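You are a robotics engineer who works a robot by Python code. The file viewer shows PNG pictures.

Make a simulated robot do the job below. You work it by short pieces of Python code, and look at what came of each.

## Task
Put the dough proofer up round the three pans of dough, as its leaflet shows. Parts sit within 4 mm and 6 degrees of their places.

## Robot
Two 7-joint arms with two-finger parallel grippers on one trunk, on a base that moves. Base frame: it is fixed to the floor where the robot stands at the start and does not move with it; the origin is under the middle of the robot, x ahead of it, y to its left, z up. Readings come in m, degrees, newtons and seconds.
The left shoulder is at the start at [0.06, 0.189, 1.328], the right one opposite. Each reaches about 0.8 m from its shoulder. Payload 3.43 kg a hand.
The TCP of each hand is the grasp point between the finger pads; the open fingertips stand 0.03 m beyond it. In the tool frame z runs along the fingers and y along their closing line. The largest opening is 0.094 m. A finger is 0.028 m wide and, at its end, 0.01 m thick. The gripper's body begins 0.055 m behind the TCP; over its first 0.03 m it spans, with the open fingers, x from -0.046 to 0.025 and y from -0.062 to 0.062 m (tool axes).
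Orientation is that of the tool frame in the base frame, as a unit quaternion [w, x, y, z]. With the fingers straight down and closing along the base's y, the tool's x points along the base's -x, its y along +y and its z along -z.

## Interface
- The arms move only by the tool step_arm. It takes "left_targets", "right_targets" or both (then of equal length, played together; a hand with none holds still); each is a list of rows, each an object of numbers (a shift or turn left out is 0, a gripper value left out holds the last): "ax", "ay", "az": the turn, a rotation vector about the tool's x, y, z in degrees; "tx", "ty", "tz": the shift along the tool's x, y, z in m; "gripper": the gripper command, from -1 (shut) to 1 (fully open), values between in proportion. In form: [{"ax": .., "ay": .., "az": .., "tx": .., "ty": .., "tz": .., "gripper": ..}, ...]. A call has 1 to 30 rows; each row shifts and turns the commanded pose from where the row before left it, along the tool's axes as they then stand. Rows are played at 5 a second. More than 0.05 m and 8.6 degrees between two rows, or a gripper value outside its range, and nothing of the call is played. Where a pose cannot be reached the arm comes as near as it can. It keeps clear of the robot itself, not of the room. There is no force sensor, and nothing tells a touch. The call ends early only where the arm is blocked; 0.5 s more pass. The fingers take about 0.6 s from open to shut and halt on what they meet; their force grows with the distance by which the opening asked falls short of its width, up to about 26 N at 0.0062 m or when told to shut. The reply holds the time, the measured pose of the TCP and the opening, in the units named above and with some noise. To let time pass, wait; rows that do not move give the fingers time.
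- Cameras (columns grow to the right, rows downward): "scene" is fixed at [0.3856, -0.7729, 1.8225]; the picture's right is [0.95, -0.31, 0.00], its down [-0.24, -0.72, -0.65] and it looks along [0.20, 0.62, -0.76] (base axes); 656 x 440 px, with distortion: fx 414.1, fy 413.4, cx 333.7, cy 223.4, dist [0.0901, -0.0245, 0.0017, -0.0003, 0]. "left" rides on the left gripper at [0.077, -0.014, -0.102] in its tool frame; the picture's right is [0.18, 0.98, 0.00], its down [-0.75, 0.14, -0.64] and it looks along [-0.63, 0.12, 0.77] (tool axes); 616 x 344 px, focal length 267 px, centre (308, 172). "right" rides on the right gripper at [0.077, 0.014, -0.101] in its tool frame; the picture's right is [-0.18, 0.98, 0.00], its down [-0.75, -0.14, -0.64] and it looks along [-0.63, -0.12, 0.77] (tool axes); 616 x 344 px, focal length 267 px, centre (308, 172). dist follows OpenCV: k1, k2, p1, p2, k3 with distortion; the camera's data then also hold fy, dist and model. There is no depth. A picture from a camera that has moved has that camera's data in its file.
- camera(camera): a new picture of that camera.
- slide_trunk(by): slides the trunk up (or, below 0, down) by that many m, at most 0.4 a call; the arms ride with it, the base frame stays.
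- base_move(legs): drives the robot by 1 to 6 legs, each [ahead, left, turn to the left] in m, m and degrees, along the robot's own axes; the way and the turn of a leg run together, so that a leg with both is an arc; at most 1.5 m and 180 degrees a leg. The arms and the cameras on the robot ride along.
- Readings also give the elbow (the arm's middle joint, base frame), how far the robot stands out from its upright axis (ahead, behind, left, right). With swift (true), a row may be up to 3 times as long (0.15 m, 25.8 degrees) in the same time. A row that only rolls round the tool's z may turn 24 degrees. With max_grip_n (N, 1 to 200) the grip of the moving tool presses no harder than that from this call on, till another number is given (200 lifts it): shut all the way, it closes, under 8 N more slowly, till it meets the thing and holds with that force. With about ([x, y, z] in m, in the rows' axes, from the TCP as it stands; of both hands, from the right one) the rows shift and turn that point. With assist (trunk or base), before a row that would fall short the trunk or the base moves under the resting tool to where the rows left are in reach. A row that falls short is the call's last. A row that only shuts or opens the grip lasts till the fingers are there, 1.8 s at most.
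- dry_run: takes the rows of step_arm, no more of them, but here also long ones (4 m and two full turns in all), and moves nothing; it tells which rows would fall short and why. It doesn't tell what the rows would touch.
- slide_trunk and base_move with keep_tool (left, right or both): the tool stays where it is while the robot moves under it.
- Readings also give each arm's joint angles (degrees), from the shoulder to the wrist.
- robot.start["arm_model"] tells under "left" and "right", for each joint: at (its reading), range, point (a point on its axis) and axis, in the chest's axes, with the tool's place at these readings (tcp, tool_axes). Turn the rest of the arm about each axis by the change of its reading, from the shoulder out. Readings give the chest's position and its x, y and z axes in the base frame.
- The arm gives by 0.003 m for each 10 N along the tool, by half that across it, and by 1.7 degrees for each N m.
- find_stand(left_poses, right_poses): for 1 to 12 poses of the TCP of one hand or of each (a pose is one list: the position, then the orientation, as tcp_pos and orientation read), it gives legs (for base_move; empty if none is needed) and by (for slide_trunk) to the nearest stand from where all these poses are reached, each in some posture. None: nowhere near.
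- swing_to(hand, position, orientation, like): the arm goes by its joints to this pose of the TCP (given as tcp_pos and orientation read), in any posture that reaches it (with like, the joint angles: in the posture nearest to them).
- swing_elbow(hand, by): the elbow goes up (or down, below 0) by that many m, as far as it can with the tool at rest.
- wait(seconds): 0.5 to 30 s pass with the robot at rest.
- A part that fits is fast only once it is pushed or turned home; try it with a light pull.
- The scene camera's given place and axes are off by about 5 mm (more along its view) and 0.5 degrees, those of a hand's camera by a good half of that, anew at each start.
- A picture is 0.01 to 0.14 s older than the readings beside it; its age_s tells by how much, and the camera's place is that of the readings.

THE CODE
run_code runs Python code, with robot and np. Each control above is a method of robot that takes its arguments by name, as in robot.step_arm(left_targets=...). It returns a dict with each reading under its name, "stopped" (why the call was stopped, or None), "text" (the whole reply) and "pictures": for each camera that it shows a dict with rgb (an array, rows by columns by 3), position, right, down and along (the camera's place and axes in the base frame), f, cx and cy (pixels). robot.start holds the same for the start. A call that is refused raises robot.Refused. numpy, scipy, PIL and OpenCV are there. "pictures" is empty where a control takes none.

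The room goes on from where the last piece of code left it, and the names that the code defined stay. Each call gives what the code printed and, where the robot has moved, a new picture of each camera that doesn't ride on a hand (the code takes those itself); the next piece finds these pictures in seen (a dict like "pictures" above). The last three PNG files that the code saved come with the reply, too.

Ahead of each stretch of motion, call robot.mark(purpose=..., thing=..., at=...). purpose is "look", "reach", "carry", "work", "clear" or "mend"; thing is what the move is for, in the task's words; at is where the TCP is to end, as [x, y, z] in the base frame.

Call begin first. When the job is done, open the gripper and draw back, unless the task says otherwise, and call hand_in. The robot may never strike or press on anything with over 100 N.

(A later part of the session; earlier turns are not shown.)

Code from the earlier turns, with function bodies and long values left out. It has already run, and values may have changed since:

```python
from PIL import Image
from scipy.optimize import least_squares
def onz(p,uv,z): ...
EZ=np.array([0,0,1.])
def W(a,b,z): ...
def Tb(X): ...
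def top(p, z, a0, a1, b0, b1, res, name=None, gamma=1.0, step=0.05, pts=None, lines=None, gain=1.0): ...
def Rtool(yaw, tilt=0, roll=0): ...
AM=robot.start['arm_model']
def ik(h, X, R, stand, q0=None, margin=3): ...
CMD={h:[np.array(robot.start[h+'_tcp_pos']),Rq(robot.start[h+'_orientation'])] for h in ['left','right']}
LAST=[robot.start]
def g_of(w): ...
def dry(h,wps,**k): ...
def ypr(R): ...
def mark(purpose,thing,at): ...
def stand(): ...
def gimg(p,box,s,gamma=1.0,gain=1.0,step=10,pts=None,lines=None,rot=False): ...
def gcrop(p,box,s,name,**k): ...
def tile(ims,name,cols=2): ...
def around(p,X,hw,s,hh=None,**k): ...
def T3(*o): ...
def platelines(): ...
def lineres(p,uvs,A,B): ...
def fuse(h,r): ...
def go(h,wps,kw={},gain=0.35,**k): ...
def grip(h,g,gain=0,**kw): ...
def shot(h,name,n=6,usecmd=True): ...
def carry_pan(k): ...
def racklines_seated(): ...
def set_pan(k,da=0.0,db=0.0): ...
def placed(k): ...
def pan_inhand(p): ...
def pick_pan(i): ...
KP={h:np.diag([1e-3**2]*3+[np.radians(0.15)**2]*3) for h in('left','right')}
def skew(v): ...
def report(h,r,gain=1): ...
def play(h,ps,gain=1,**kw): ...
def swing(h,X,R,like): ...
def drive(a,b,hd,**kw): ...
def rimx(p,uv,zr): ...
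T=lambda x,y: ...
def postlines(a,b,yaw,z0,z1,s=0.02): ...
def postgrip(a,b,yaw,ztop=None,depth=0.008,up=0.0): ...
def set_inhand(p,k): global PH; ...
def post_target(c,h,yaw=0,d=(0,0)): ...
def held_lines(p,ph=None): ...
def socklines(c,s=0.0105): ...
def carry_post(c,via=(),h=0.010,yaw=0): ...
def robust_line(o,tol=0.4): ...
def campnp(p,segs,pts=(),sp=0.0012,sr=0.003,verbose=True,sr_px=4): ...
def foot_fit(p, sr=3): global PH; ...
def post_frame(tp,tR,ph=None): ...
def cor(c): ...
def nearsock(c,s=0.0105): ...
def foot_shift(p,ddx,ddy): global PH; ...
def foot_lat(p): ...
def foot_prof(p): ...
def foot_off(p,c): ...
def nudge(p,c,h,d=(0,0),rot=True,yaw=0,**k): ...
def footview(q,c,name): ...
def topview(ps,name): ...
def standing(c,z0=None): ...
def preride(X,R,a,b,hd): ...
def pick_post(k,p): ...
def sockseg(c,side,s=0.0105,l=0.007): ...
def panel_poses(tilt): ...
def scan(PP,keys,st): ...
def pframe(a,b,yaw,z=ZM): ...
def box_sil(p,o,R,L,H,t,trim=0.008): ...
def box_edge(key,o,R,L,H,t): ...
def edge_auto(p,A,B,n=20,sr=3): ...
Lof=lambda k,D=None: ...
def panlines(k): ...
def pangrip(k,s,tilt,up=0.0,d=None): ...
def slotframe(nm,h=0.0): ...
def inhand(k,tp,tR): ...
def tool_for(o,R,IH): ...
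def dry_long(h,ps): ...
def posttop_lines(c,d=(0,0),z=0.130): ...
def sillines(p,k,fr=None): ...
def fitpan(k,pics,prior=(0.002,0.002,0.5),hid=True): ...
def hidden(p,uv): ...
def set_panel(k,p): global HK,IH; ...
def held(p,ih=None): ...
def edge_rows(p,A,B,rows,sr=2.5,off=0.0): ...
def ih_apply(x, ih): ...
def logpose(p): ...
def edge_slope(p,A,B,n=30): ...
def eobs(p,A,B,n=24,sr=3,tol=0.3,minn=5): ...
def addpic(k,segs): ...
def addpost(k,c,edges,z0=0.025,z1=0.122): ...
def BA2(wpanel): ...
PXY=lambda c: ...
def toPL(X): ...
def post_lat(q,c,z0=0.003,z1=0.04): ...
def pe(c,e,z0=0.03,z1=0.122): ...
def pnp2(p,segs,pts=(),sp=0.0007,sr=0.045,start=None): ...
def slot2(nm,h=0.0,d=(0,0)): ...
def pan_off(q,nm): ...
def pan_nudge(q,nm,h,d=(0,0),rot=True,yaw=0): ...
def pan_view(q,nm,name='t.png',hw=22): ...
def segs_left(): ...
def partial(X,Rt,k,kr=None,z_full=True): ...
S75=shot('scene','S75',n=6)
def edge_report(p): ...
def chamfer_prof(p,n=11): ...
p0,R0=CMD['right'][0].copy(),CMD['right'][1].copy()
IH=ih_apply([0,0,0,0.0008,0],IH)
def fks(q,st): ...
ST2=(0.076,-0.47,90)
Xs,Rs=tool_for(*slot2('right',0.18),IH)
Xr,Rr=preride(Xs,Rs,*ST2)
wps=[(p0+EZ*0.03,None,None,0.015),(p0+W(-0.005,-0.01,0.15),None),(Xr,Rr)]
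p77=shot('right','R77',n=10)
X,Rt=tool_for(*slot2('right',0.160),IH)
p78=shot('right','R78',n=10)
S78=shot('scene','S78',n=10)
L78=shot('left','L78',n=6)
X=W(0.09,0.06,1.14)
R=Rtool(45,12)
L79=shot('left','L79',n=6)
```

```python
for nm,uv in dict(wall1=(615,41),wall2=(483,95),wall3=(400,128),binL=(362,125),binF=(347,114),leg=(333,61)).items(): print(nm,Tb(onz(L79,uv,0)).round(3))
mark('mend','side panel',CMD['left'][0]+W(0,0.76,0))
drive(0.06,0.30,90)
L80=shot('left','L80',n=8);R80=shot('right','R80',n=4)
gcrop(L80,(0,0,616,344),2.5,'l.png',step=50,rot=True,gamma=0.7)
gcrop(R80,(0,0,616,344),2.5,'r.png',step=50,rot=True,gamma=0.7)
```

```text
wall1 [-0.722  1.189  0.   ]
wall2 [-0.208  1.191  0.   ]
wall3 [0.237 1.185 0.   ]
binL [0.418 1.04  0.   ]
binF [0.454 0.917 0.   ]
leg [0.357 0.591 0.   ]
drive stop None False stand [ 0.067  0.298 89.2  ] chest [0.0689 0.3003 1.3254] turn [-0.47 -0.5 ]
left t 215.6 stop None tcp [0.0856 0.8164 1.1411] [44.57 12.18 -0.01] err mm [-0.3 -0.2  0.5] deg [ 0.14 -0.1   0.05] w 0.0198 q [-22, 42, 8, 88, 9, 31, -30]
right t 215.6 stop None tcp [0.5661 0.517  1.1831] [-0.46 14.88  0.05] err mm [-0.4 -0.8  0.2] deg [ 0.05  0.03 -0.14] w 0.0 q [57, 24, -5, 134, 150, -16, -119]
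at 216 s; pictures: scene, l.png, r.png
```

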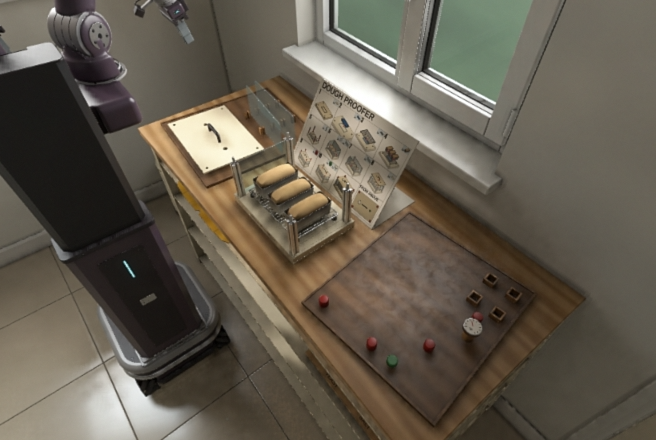

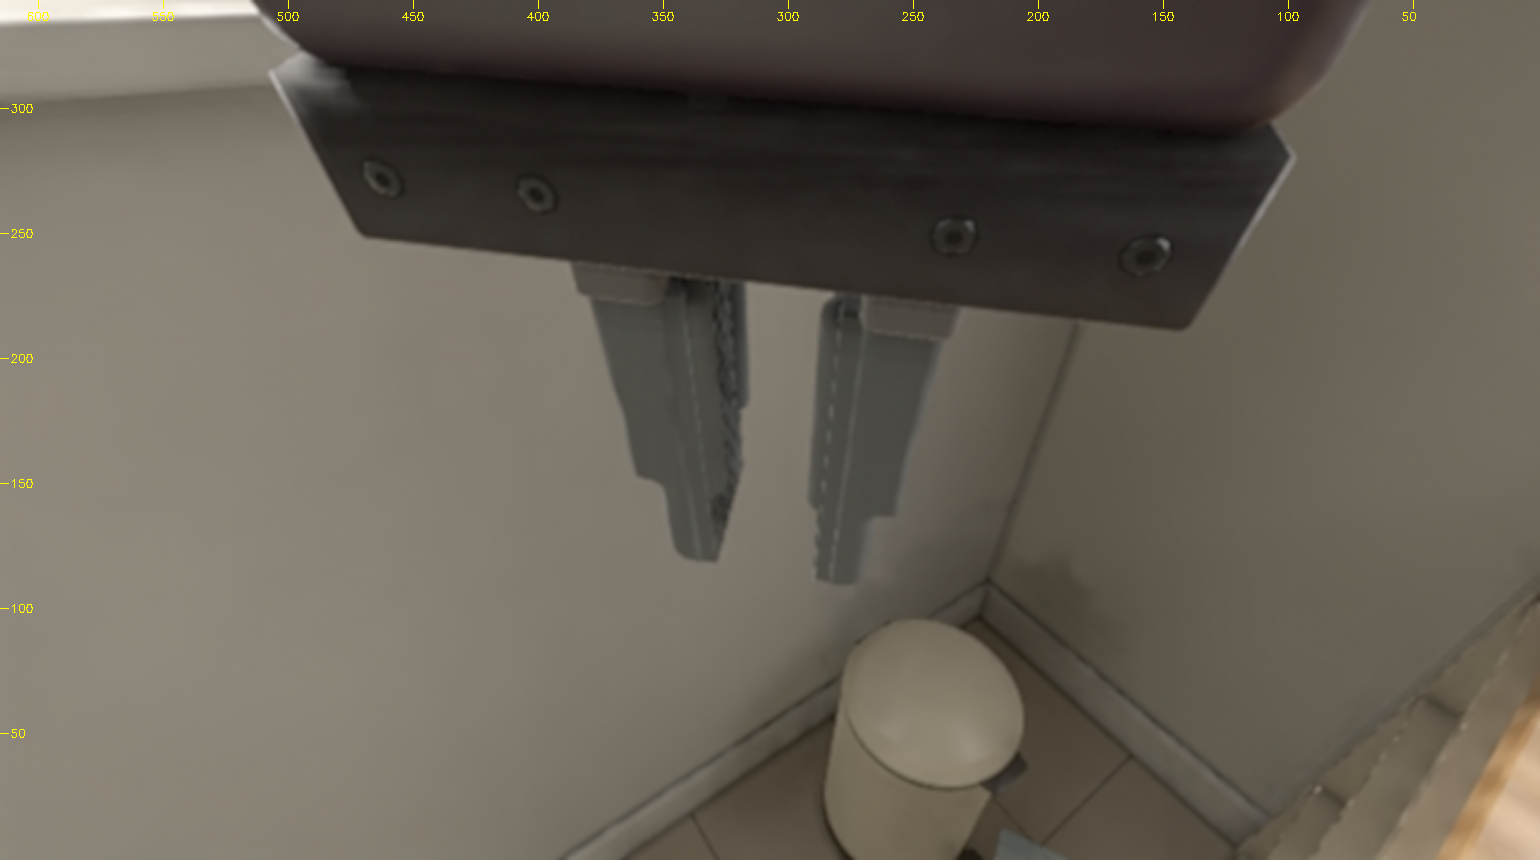

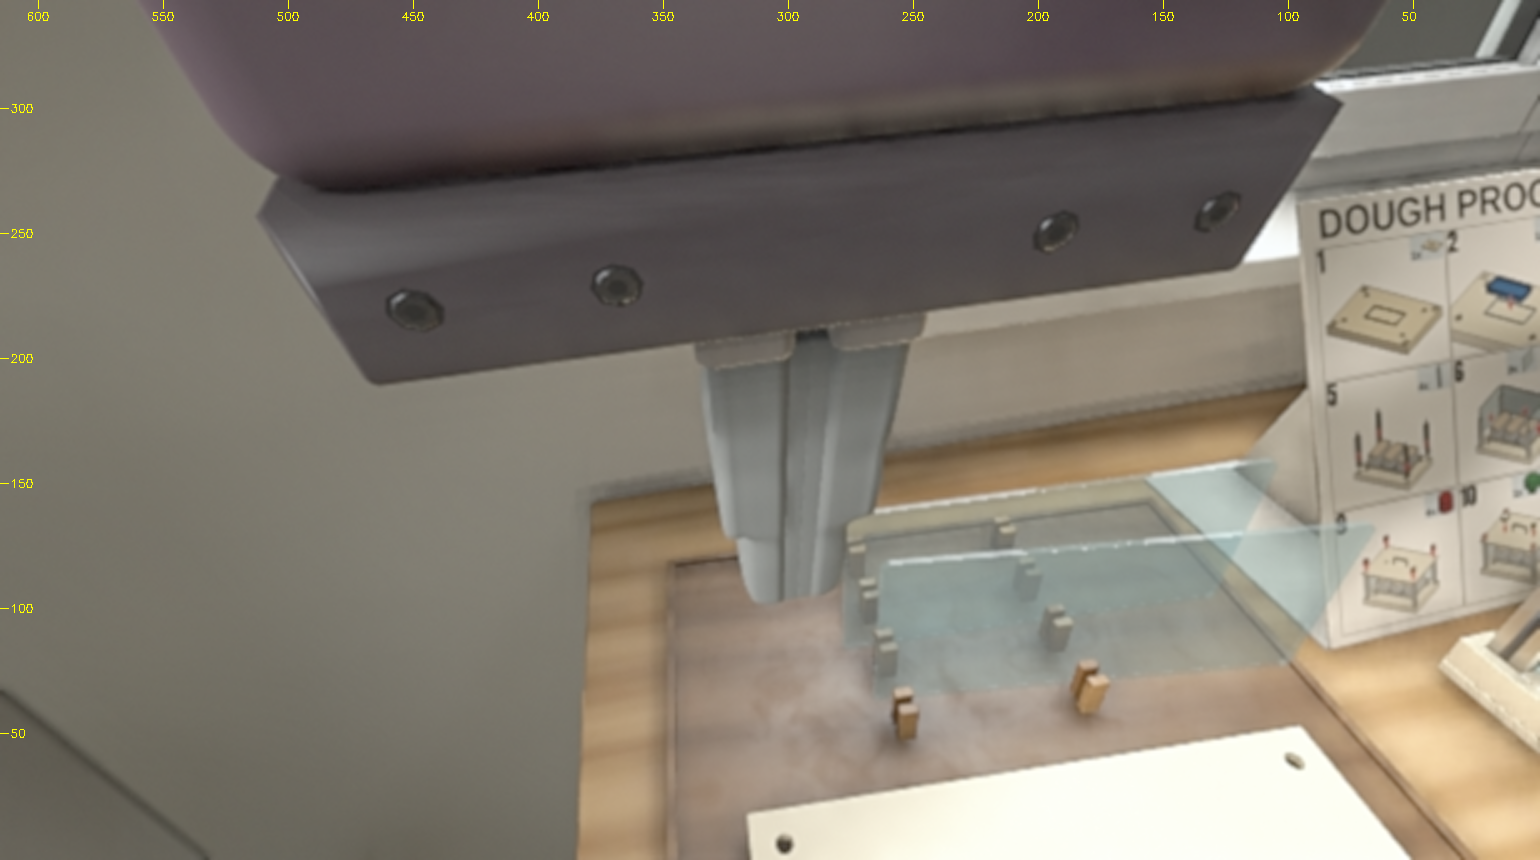

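```python
print(Tb(onz(L80,(214,11),0)),Tb(onz(L80,(188,0),0)),Tb(onz(L80,(222,96),0)),Tb(onz(L80,(120,4),0)))
X=W(0.24,0.76,1.05);R=Rtool(0,-3)
mark('mend','side panel',X)
dry('left',[(X,R,None)])
```

```text
[0.6612 0.872  0.    ] [0.7176 0.7831 0.    ] [0.973  1.1831 0.    ] [0.9715 0.6282 0.    ]
9 rows; every row is in reach
at 216 s; pictures: scene
```

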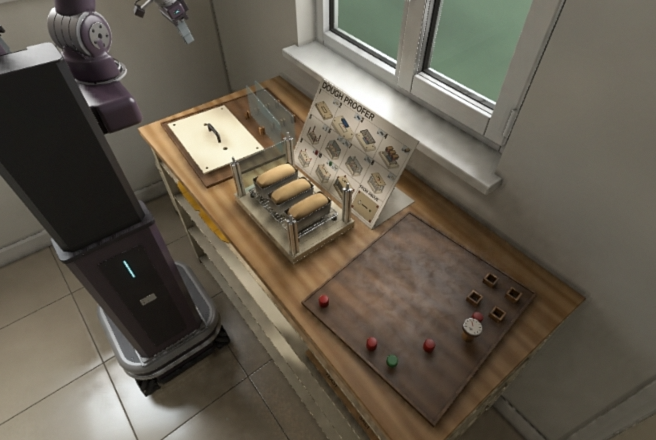

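```python
go('left',[(X,R,None)],v=0.04)
L81=shot('left','L81',n=12)
gcrop(L81,(0,0,616,344),2.5,'l.png',step=50,rot=True,gamma=0.7)
im=around(L81,W(0.62,0.8,0),70,9,step=10,rot=True,gamma=0.7);Image.fromarray(im).save('t.png')
```

```text
left t 217.9 stop None tcp [0.2398 0.7633 1.0505] [ 0.12 -3.1   0.07] err mm [-0.2  3.3  0.5] deg [0.07 0.1  0.12] w 0.0198 q [-42, 70, 1, 58, -3, 53, -45]
at 218 s; pictures: scene, l.png, t.png
```

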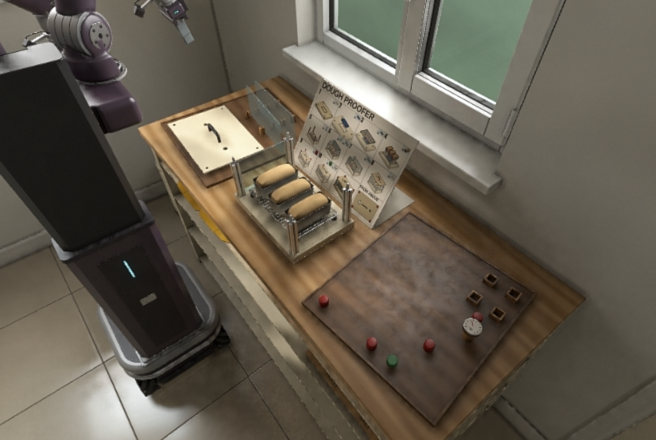

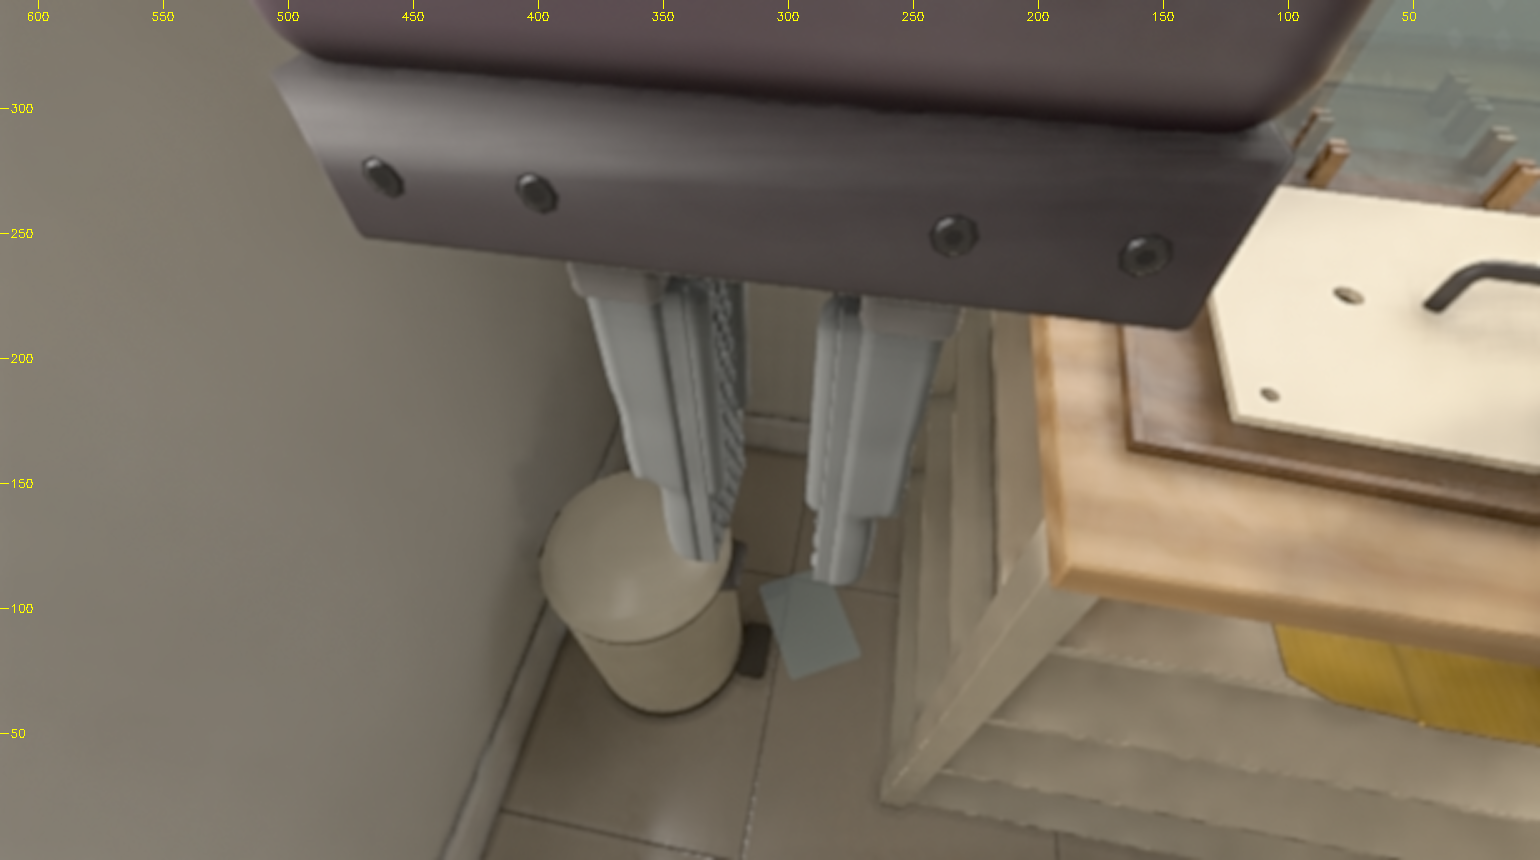

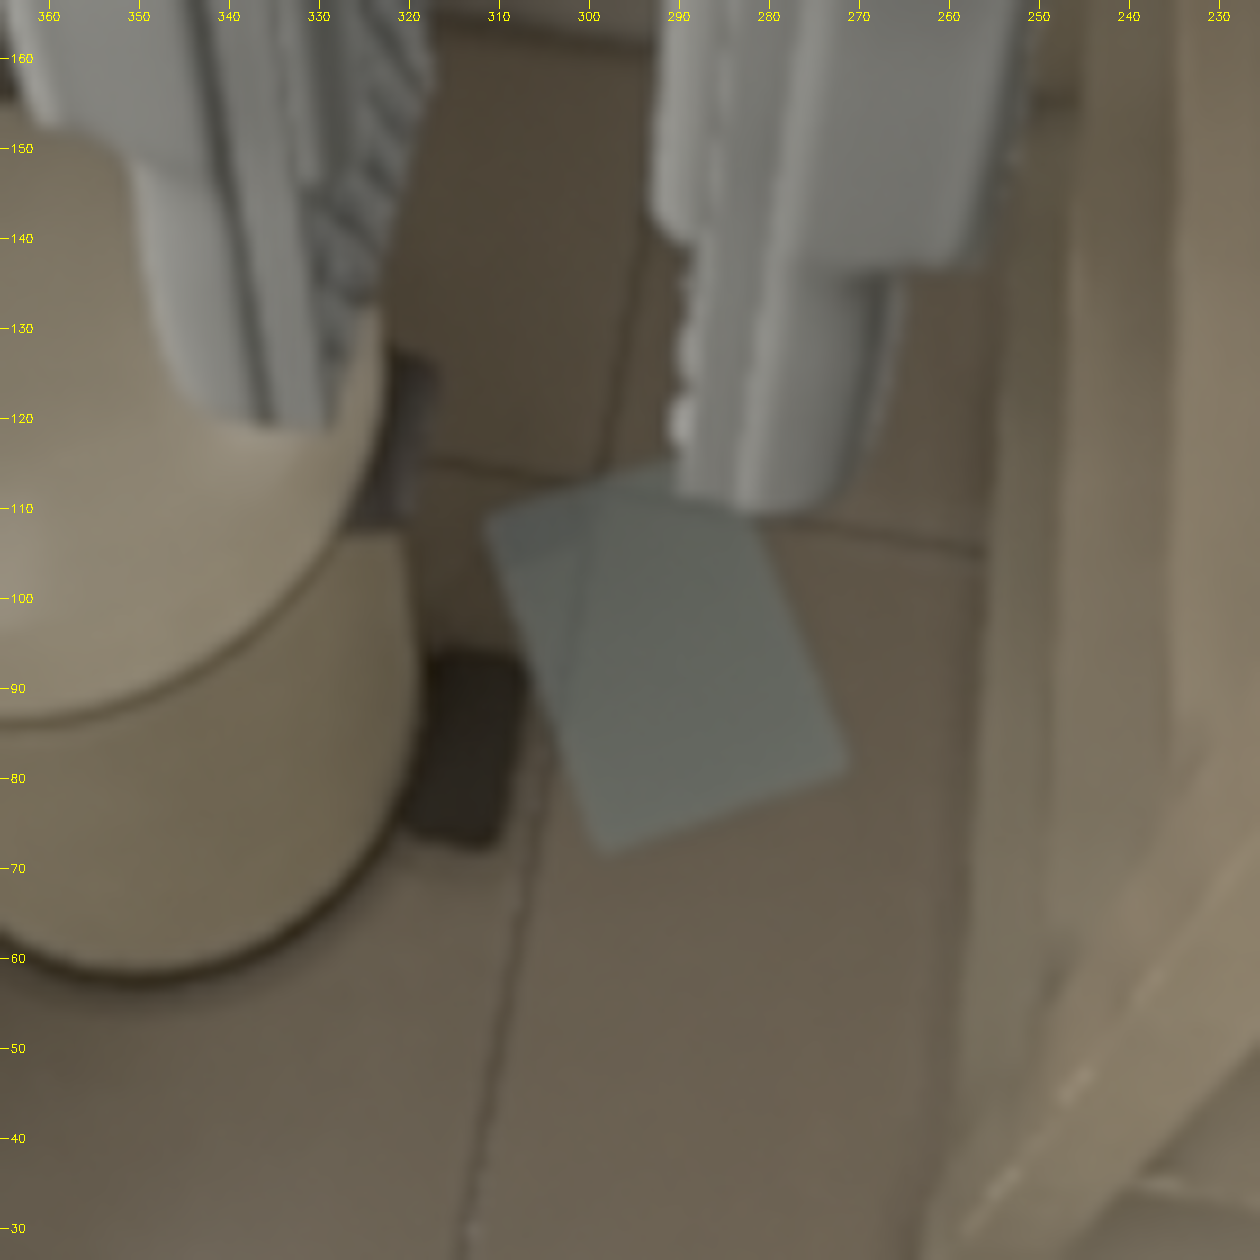

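```python
for nm,uv in dict(c1=(311.7,109.3),c2=(298.5,71),c3=(270.7,81)).items(): print(nm,Tb(onz(L81,uv,0.003)).round(4))
print('c1 tri',T3((L81,(311.7,109.3)),(L80,(214,11))))
for nm,uv in dict(binF=(350,57),binR=(320,78),binFL=(368,65),leg=(263,22),leg2=(253,20),wallB=(305,162),wallL=(413,20),wallL2=(394,78),sideb=(259,65),sideb2=(256,120)).items(): print(nm,Tb(onz(L81,uv,0.0)).round(3))
for z in(0.01,0.025,0.04): print('pedal',z,[Tb(onz(L81,uv,z))[:2].round(3).tolist() for uv in[(310,72),(307,93),(318,94)]])
print('table corner',Tb(onz(L81,(189,115),0.8525)))
top(L81,0.0,0.2,1.0,0.5,1.25,0.0007,'t.png',gamma=0.7)
print(AM['right']['point'],AM['right']['axis'],AM['right']['at'],AM['right']['tcp'])
```

```text
c1 [0.6639 0.8765 0.003 ]
c2 [0.5052 0.7885 0.003 ]
c3 [0.5683 0.678  0.003 ]
c1 tri (array([ 0.6838,  0.8792, -0.043 ]), [2.4, 2.4])
binF [0.412 0.987 0.   ]
binR [0.518 0.884 0.   ]
binFL [0.429 1.07  0.   ]
leg [0.351 0.626 0.   ]
leg2 [0.352 0.588 0.   ]
wallB [0.963 0.9   0.   ]
wallL [0.24  1.186 0.   ]
wallL2 [0.46  1.198 0.   ]
sideb [0.512 0.623 0.   ]
sideb2 [0.765 0.629 0.   ]
pedal 0.01 [[0.498, 0.836], [0.59, 0.841], [0.585, 0.889]]
pedal 0.025 [[0.494, 0.835], [0.584, 0.839], [0.58, 0.887]]
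pedal 0.04 [[0.49, 0.834], [0.578, 0.838], [0.574, 0.885]]
table corner [0.3286 0.6361 0.8525]
[[0.058, -0.1878, -0.0993], [0.0579, -0.1877, 0.0007], [0.0817, -0.2157, 0.1551], [0.16, -0.3074, 0.264], [0.2132, -0.3697, 0.2195], [0.2895, -0.4589, 0.0779], [0.2897, -0.4589, 0.0079]] [[0.0016, -0.0009, -1.0], [0.7603, 0.6496, 0.0007], [0.7603, 0.6496, 0.0007], [0.7603, 0.6496, 0.0007], [0.4149, -0.4848, -0.7699], [0.7606, 0.6492, 0.001], [0.0023, -0.0011, -1.0]] [49.49, 13.48, 22.21, 104.75, 0.03, 39.52, -49.52] [0.29, -0.4591, -0.1271]
at 218 s; pictures: t.png
```

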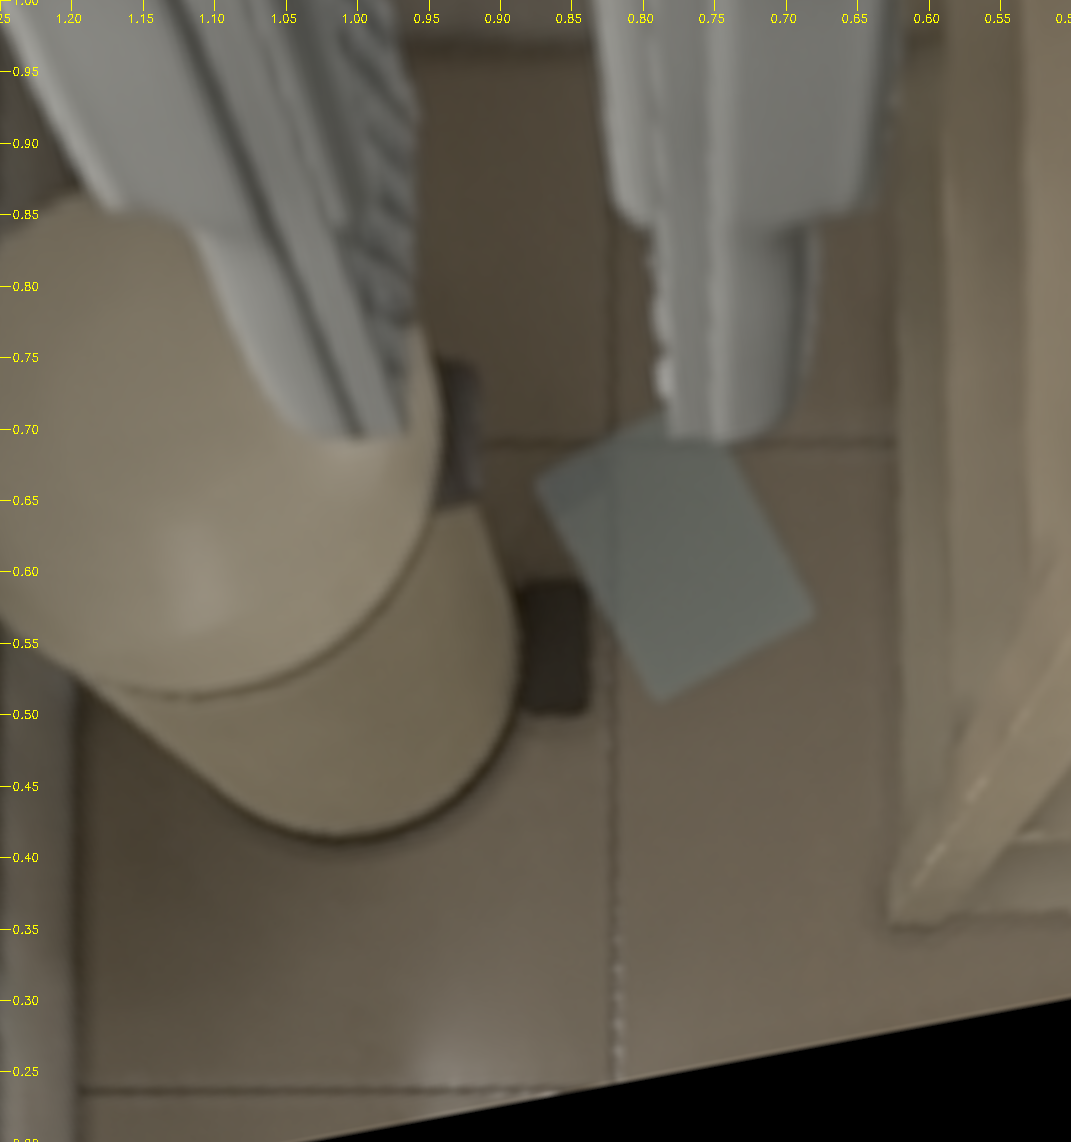

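```python
def tipA(a,b,z,rho,w,tilt=0,yaw=0):
    """tool pose that puts the inner tip edge of the left finger at (a,b,z)"""
    R=Rtool(yaw,tilt,-rho);return W(a,b,z)-R@np.array([0,w/2,0.030]),R
b0=0.626;Hh=0.129
for cz in(0.47,0.55,0.62):
    print('chest',cz)
    q=[85,50,20,70,0,35,20]
    for a,b,y in[(0.715,0.832,29),(0.6,0.765,14),(0.488,0.705,0)]:
        q,e=ik('right',W(a,b,0.03),Rtool(y),(0.0,0.70,90,cz),q);print('  drag',q,e)
    for st in[(-0.13,0.74,90,cz)]:
        q=[95,30,20,100,0,15,0]
        for th,rho in[(0,5.5),(20,12),(45,25),(65,35),(68,48)]:
            t_=np.radians(th);q,e=ik('right',*tipA(0.37,b0+Hh*np.cos(t_),Hh*np.sin(t_),rho,0.055),st,q);print('  flip',th,rho,q,e)
tile([gimg(L81,(225,5,285,75),10,step=10,rot=True,gamma=0.7),gimg(L79,(300,40,360,110),10,step=10,rot=True,gamma=0.7),gimg(L80,(60,0,130,70),10,step=10,rot=True,gamma=0.7)],'t.png',cols=3)
```

```text
chest 0.47
  drag [ 82.  98.   2.  33.  -0.  48. -21.] 0.0
  drag [ 89.  69.  24.  71.  -0.  16. -13.] 0.0
  drag [100.  58.  37.  90.   1.  -4. -11.] 0.0
  flip 0 5.5 [ 99.  42.  70.  60. -35.  10.  26.] 0.0
  flip 20 12 [ 95.  27.  79.  60. -44.  18.  37.] 0.0
  flip 45 25 [ 91.  15.  86.  60. -56.  31.  50.] 0.0
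  flip 65 35 [ 91.  12.  88.  59. -63.  40.  56.] 0.0
  flip 68 48 [ 84.  21.  84.  58. -70.  52.  68.] 0.0
chest 0.55
  drag [ 82. 121. -12.  20.  -0.  50. -21.] 21.8
  drag [ 89.  90.  11.  64.  -0.  15. -13.] 0.0
  drag [100.  80.  24.  83.   1.  -7. -11.] 0.0
  flip 0 5.5 [ 99.  62.  67.  43. -37.   9.  27.] 0.0
  flip 20 12 [ 95.  46.  81.  39. -46.  17.  40.] 0.0
  flip 45 25 [ 91.  34.  92.  37. -58.  30.  53.] 0.0
  flip 65 35 [ 91.  31.  92.  39. -67.  39.  60.] 0.0
  flip 68 48 [ 84.  39.  90.  33. -70.  52.  68.] 0.0
chest 0.62
  drag [ 82. 127. -12.  20.  -0.  41. -21.] 56.2
  drag [ 89. 110.   3.  47.  -0.  21. -13.] 0.0
  drag [100.  96.  18.  70.   1.  -4. -12.] 0.0
  flip 0 5.5 [ 99.  84.  53.  35. -36.   9.  27.] 0.0
  flip 20 12 [ 95.  68.  72.  27. -48.  16.  41.] 0.0
  flip 45 25 [ 91.  55.  86.  23. -60.  29.  55.] 0.0
  flip 65 35 [ 91.  52.  90.  20. -67.  39.  61.] 0.0
  flip 68 48 [ 84.  62.  84.  17. -70.  52.  68.] 0.0
at 218 s; pictures: none, as the robot has not moved
```

```python
tile([gimg(L81,(225,5,285,75),10,step=10,rot=True,gamma=0.7),gimg(L79,(300,40,360,110),10,step=10,rot=True,gamma=0.7),gimg(L80,(80,0,140,70),10,step=10,rot=True,gamma=0.7)],'leg.png',cols=3)
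print(LAST[0]['stands out'],stand())
```

```text
[0.518, 0.243, 0.279, 0.526] [ 0.0669  0.2983 89.2   ]
at 218 s; pictures: leg.png
```

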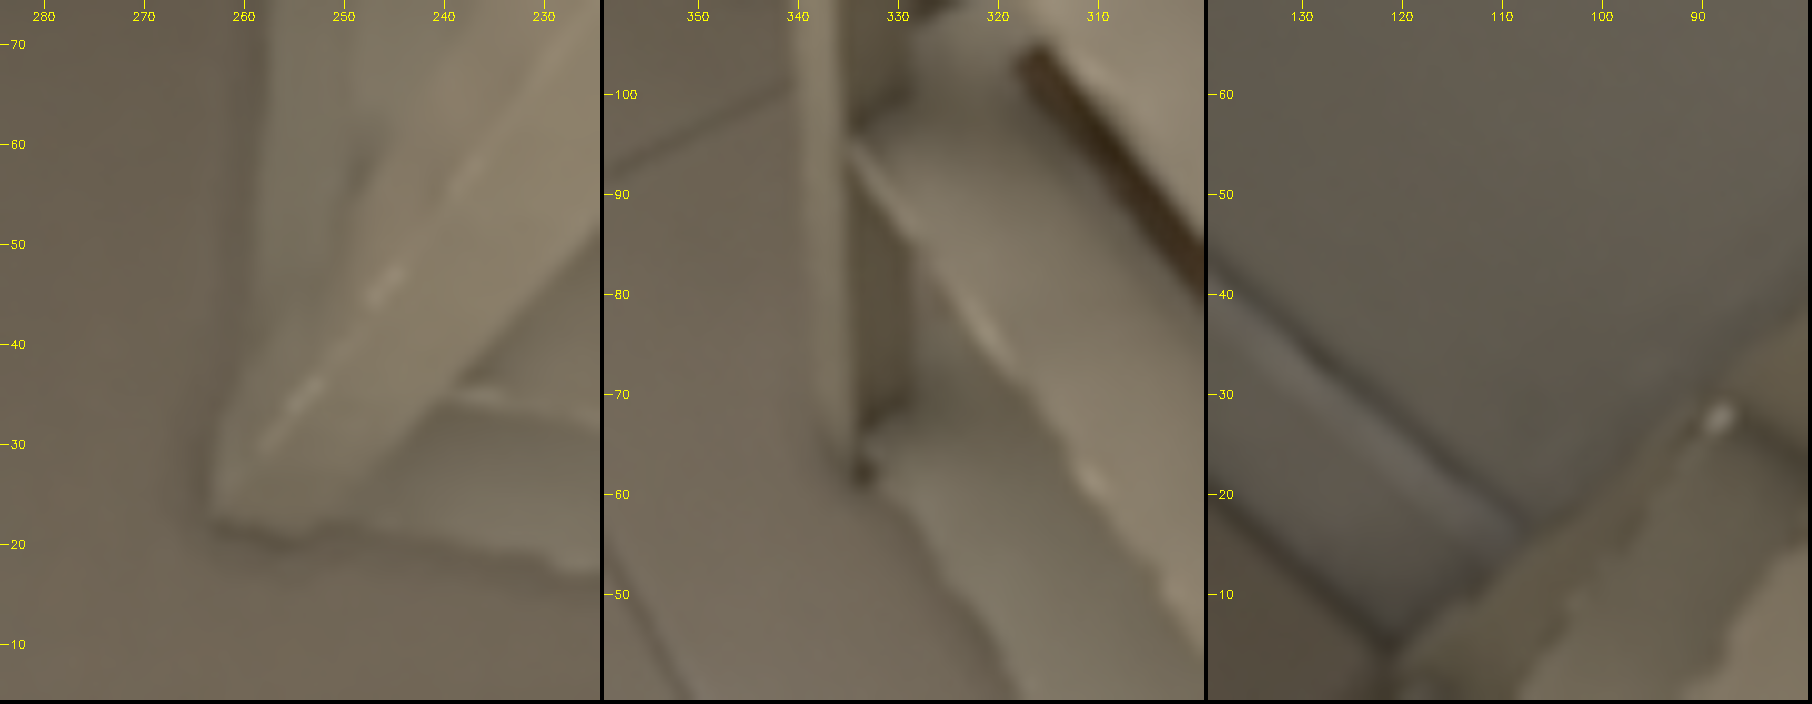

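```python
ST3=(0.0,0.70,90)
X,R=preride(W(-0.36,0.97,1.13),Rtool(110,10),*ST3)
mark('mend','side panel',X)
wps=[(W(0.0,0.70,1.12),Rtool(55,5)),(X,R)]
dry('left',wps,blend=0.1)
go('left',wps,blend=0.1,v=0.045)
drive(*ST3)
print(LAST[0]['stands out'])
st=(*stand(),1.323)
Xh,Rh=W(0.58,0.765,1.06),Rtool(15,-3)
qa=np.array(LAST[0]['right_joint angles']);qb,e=ik('right',Xh,Rh,st,[88,30,20,100,0,25,-15]);print(qb,e)
for t in np.linspace(0,1,7):
    X,R=fks(qa+(qb-qa)*t,st);print(round(t,2),Tb(X).round(3),ypr(R).round(0))
```

```text
18 rows; every row is in reach
left t 222.1 stop None tcp [-0.2884  0.5717  1.1299] [109.22   9.99  -0.06] err mm [ 1.  -1.6 -0.1] deg [ 0.01 -0.05  0.01] w 0.0198 q [43, -5, 47, 120, 24, 10, -46]
drive stop None False stand [ 0.003  0.699 89.7  ] chest [0.0035 0.7027 1.3245] turn [0.2  0.26]
left t 225.1 stop None tcp [-0.3551  0.9739  1.13  ] [109.45   9.88  -0.05] err mm [-0.5  0.3  0.1] deg [-0.1  -0.08 -0.05] w 0.0198 q [43, -5, 47, 120, 24, 10, -46]
right t 225.1 stop None tcp [0.5003 0.9243 1.1824] [-0.1  15.02  0.04] err mm [-0.3  2.1 -0.6] deg [ 0.04 -0.11  0.01] w 0.0 q [57, 24, -5, 134, 150, -16, -119]
[0.307, 0.249, 0.411, 0.525]
[ 88.  39.  21.  95.  -2.  28. -12.] 0.0
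0.0 [0.499 0.92  1.183] [ 0. 15.  0.]
0.17 [0.556 0.917 1.177] [ 2. 22.  3.]
0.33 [0.592 0.916 1.165] [ 5. 25.  6.]
0.5 [0.609 0.907 1.145] [ 8. 23. 10.]
0.67 [0.608 0.881 1.117] [12. 17. 10.]
0.83 [0.596 0.833 1.087] [15.  7.  7.]
1.0 [0.581 0.764 1.062] [15. -3. -0.]
at 225 s; pictures: scene
```

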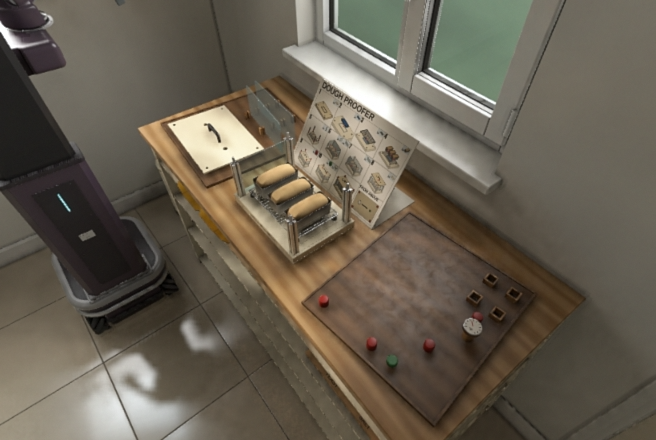

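```python
mark('mend','side panel',W(0.715,0.832,0.03))
swing('right',Xh,Rh,qb)
def trunk(by):
    z0=LAST[0]['chest position'][2];r=robot.slide_trunk(by=by);LAST[0]=r;dz=r['chest position'][2]-z0
    print('trunk',r['stopped'],round(dz,4),'chest',Tb(r['chest position']),r['trunk travel left (down, up)'])
    for h in('left','right'):
        CMD[h][0]=CMD[h][0]+EZ*(by if abs(dz-by)<0.004 else dz);KP[h]=KP[h]+np.diag([0.5e-3**2]*3+[0]*3);report(h,r)
    return r
assert abs(Tb(CMD['right'][0])[1]-0.765)<0.01 and abs(Tb(np.array(LAST[0]['right_elbow']))[1]-0.76)<0.03
trunk(-0.4)
R82=shot('right','R82',n=8)
gcrop(R82,(0,0,616,344),2.5,'r.png',step=50,rot=True,gamma=0.7)
print(Tb(np.array(LAST[0]['right_elbow'])),Tb(np.array(LAST[0]['left_elbow'])))
```

```text
right t 229.0 stop None tcp [0.5802 0.7655 1.0599] [14.9  -2.82  0.15] err mm [ 0.2  0.5 -0.1] deg [ 0.19 -0.13 -0.11] w 0.0 q [88, 54, -8, 113, -1, 24, -13]
trunk None -0.4005 chest [0.0038 0.7017 0.9238] [-0.497, 0.493]
left t 234.4 stop None tcp [-0.3551  0.972   0.7304] [109.45  10.02  -0.  ] err mm [-0.1 -1.8  0.4] deg [ 0.02  0.01 -0.04] w 0.0198 q [43, -4, 46, 120, 24, 10, -46]
right t 234.4 stop None tcp [0.5794 0.765  0.661 ] [14.88 -2.82  0.1 ] err mm [-0.6 -0.   1. ] deg [ 0.14 -0.14 -0.12] w 0.0 q [88, 54, -8, 113, -1, 24, -13]
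[0.4575 0.7648 1.1052] [-0.2649  0.8504  1.1776]
at 234 s; pictures: scene, r.png
```

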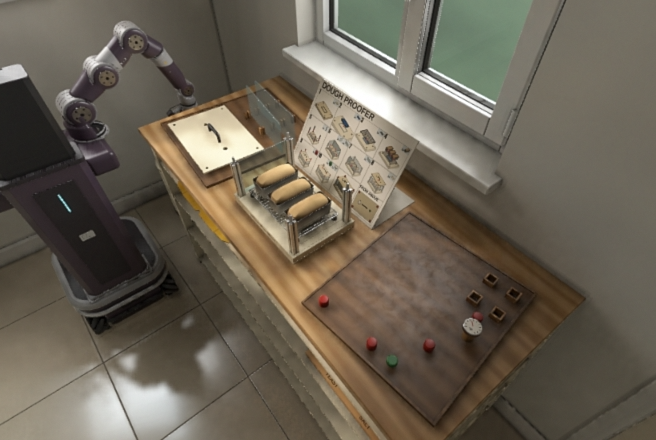

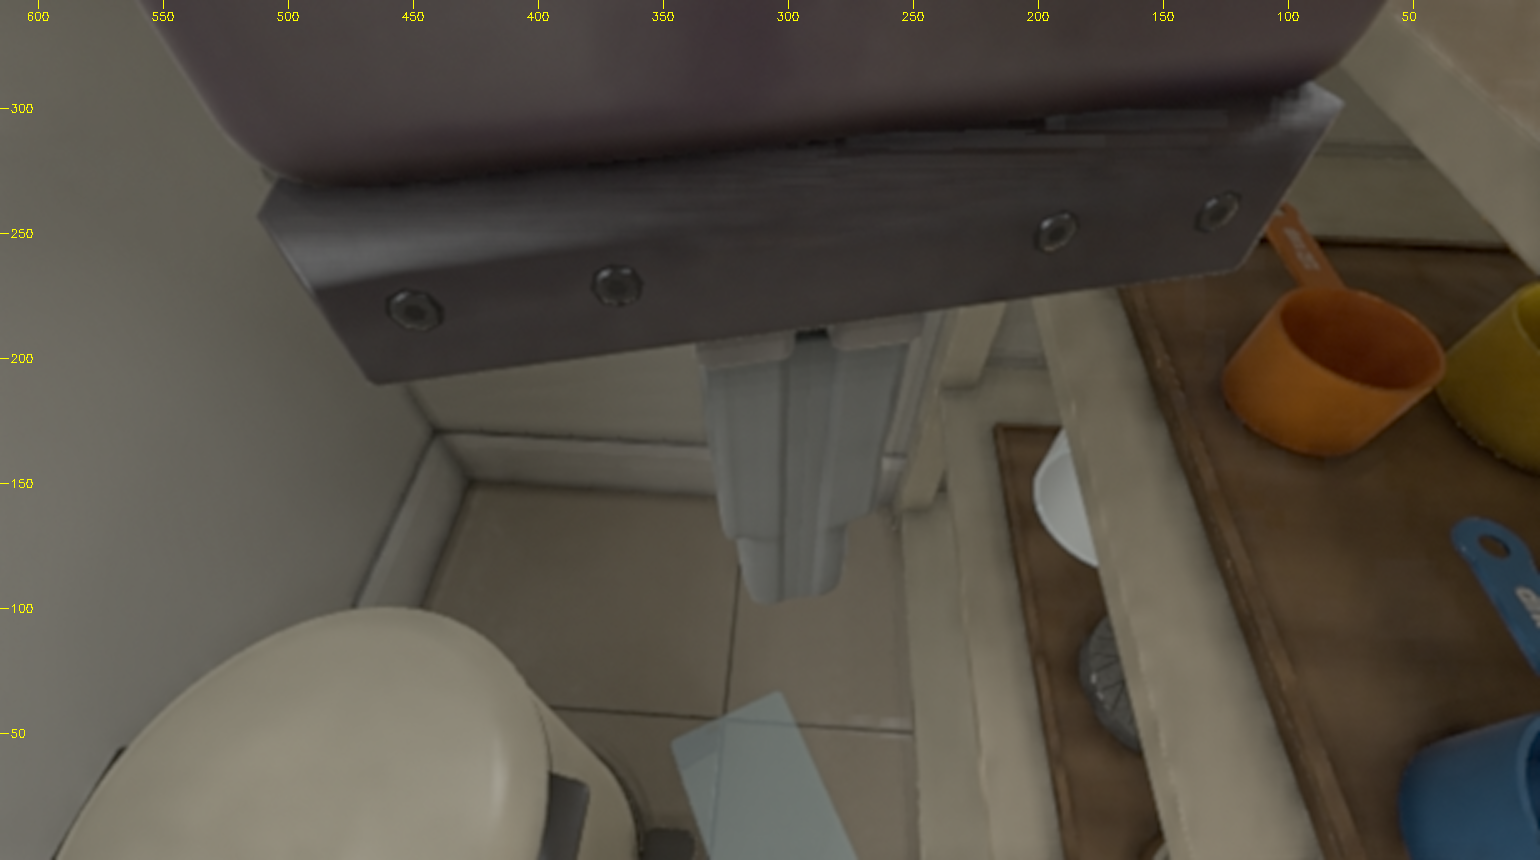

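```python
for nm,uv in dict(c1=(347.3,46),c4=(303.3,67.8)).items(): print(nm,Tb(onz(R82,uv,0.004)).round(4))
print('hinge',T3((R82,(379,30)),(L81,(316.5,126))),'pedal',T3((R82,(338,11)),(L81,(307,93))))
for z in (0.04,0.06,0.08): print('shelf',z,[Tb(onz(R82,uv,z))[:2].round(3).tolist() for uv in[(247.5,0),(255,130)]])
print('backleg',[Tb(onz(R82,uv,0)).round(3).tolist() for uv in[(255,139),(252,162)]])
top(R82,0.004,0.5,0.95,0.55,1.0,0.0005,'t.png',gamma=0.7)
```

```text
c1 [0.6579 0.8788 0.004 ]
c4 [0.7217 0.7664 0.004 ]
hinge (array([0.5649, 0.8647, 0.3579]), [0.6, 0.6]) pedal (array([0.5768, 0.8384, 0.0444]), [0.6, 0.6])
shelf 0.04 [[0.571, 0.629], [0.905, 0.631]]
shelf 0.06 [[0.569, 0.633], [0.894, 0.634]]
shelf 0.08 [[0.567, 0.637], [0.883, 0.638]]
backleg [[0.96, 0.622, 0.0], [1.053, 0.607, 0.0]]
at 234 s; pictures: t.png
```

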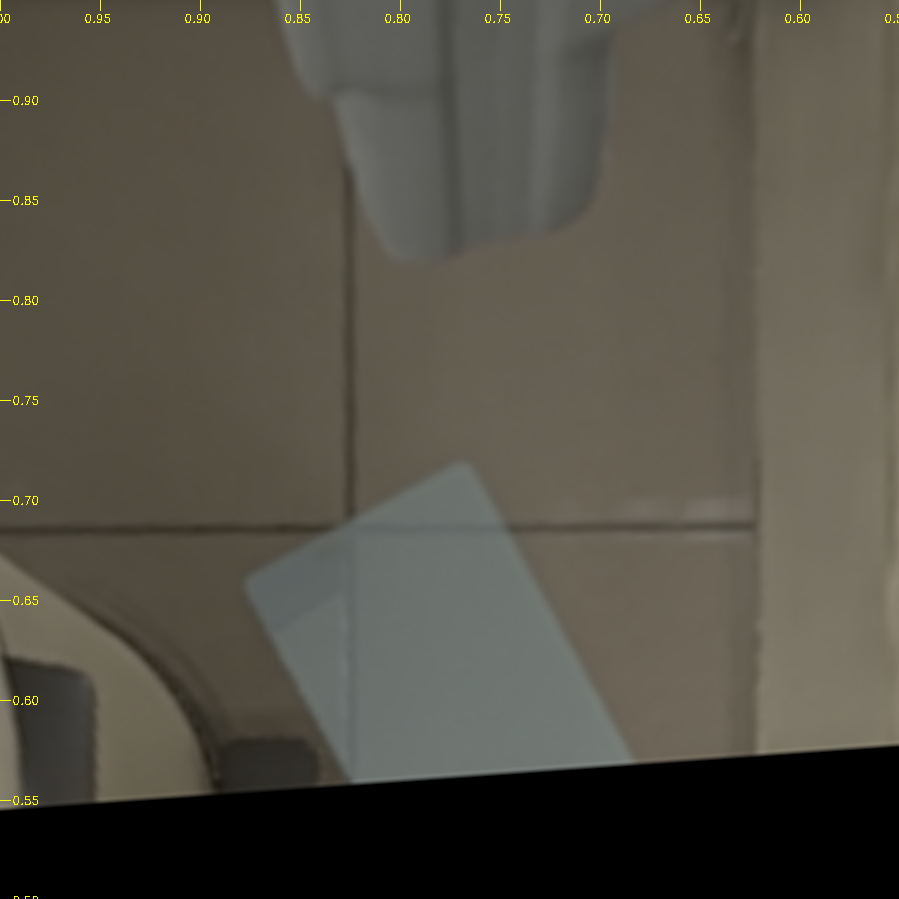

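```python
trunk(-0.4);trunk(-0.065)
R83=shot('right','R83',n=8)
gcrop(R83,(0,0,616,344),2.5,'r.png',step=50,rot=True,gamma=0.7)
def u2(y): y=np.radians(y);return np.array([np.cos(y),np.sin(y)]),np.array([-np.sin(y),np.cos(y)])
E0=np.array([0.690,0.8226]);Y0=29.5
ex,ey=u2(Y0);T0=E0+ex*0.024-ey*0.022
wps=[(W(*(T0-ex*0.01),0.09),Rtool(Y0,0),g_of(0.05)),(W(*T0,0.042),Rtool(Y0,0),g_of(0.05),0.015)]
dry('right',wps+[(W(*T0,0.028),None)],blend=0.03)
```

```text
trunk None -0.3986 chest [0.0027 0.7024 0.5252] [-0.097, 0.893]
left t 239.9 stop None tcp [-0.3563  0.9719  0.3304] [109.45  10.03   0.01] err mm [-1.3 -1.   0.3] deg [ 0.03  0.03 -0.03] w 0.0198 q [43, -5, 47, 120, 24, 10, -46]
right t 239.9 stop None tcp [0.5801 0.7654 0.2605] [14.94 -2.87  0.09] err mm [0.2 0.4 0.2] deg [ 0.12 -0.1  -0.06] w 0.0 q [88, 53, -7, 112, -1, 24, -13]
trunk None -0.0667 chest [0.0033 0.7024 0.4585] [-0.032, 0.958]
left t 241.3 stop None tcp [-0.355   0.9725  0.2664] [109.49  10.07  -0.04] err mm [0.6 0.1 1.2] deg [ 0.08 -0.01  0.  ] w 0.0198 q [43, -4, 46, 120, 24, 10, -46]
right t 241.3 stop None tcp [0.5789 0.766  0.1949] [14.89 -2.87  0.09] err mm [-1.   0.9 -0.4] deg [ 0.11 -0.1  -0.11] w 0.0 q [88, 53, -7, 112, -1, 24, -12]
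11 rows; every row is in reach
at 241 s; pictures: scene, r.png
```

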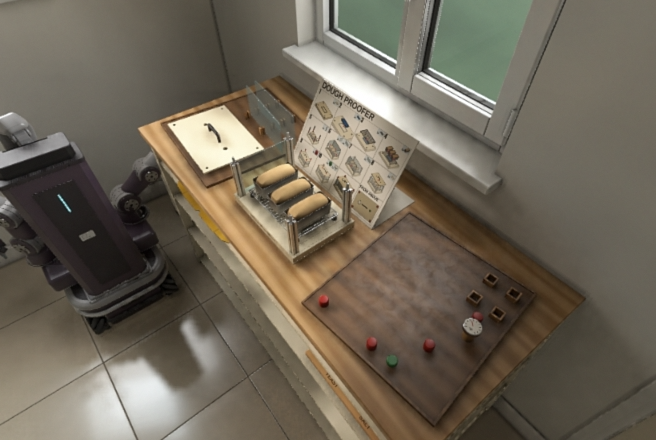

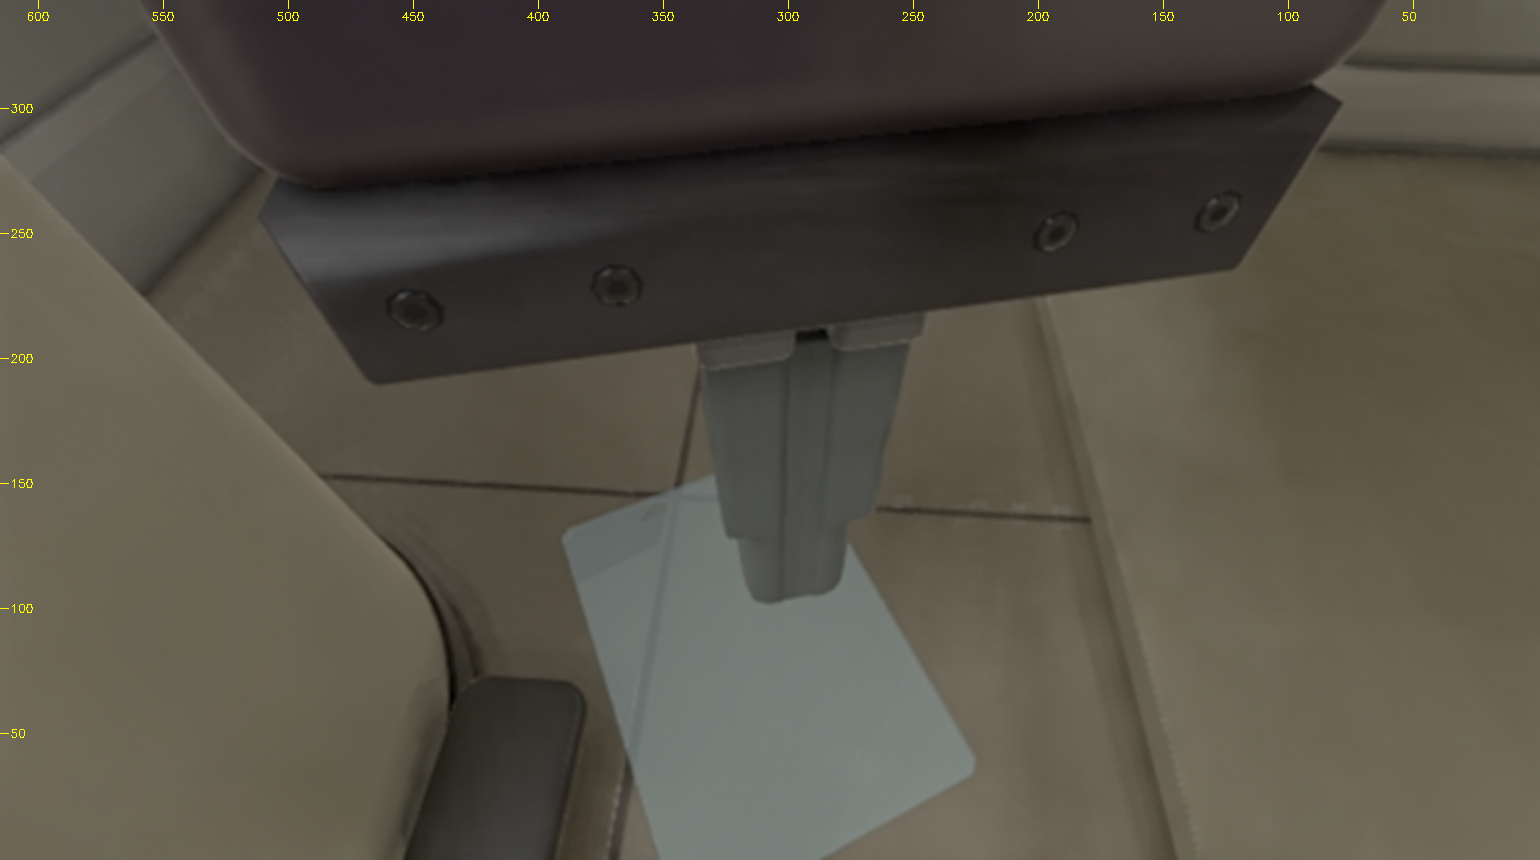

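```python
def flatc(x,z=0.004):
    ex,ey=u2(x[2]);return [W(*(np.array(x[:2])+ex*i*0.089+ey*j*0.0645),z) for i,j in[(1,1),(-1,1),(-1,-1),(1,-1),(1,1)]]
def fit_flat(p,x0,freez=False,srs=(6,3,2)):
    x=np.r_[x0,0.003]
    for sr in srs:
        c=flatc(x,x[3]);ob=[]
        for i in range(4):
            d=(c[i+1]-c[i]);d/=np.linalg.norm(d);o=edge_auto(p,c[i]+d*0.008,c[i+1]-d*0.008,n=40,sr=sr)
            if o and len(o)>=5: ob.append((i,[y[0] for y in o]))
        f=lambda y:np.concatenate([(y[:3]-x0)*np.array([10,10,0.03]),[(y[3]-0.003)*(100 if freez else 1e5)]]+[lineres(p,uv,*flatc(y,y[3])[i:i+2])/np.sqrt(len(uv)/4) for i,uv in ob])
        x=least_squares(f,x,x_scale=[0.001,0.001,0.3,0.001],loss='soft_l1',f_scale=0.5).x
    print('flat',x.round(4),[(i,len(uv),float(lineres(p,uv,*flatc(x,x[3])[i:i+2]).mean().round(2))) for i,uv in ob]);return x[:3]
FP=np.r_[E0-ex*0.089,29.5]
fit_flat(R83,FP,True);FP=fit_flat(R83,FP)
ex,ey=u2(FP[2]);T0=FP[:2]+ex*(0.089+0.014+0.008)-ey*0.022;Y0=FP[2]
wps=[(W(*(T0-ex*0.01),0.09),Rtool(Y0,0),g_of(0.05)),(W(*T0,0.042),Rtool(Y0,0),g_of(0.05),0.015)]
go('right',wps,v=0.03,blend=0.03,acc=0.01)
R84=shot('right','R84',n=8)
gcrop(R84,(100,0,500,220),4,'r.png',step=50,rot=True,gamma=0.7,lines=[flatc(FP)])
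print(Tb(np.array(LAST[0]['right_elbow'])),LAST[0]['chest position'])
```

```text
flat [ 0.6128  0.7811 28.8209  0.0021] [(0, 28, -0.0), (1, 20, 0.0), (2, 13, -0.01)]
flat [ 0.6128  0.7812 28.6592  0.003 ] [(0, 28, -0.1), (1, 20, -0.0), (2, 13, -0.12)]
right t 244.7 stop None tcp [0.7209 0.8145 0.0418] [28.56  0.04  0.05] err mm [ 0.1 -0.6 -0.2] deg [ 0.06 -0.01 -0.1 ] w 0.05 q [84, 98, -12, 51, 0, 44, -23]
[0.5061 0.7932 0.4181] [-0.245, 0.6583, 0.4585]
at 245 s; pictures: scene, r.png
```

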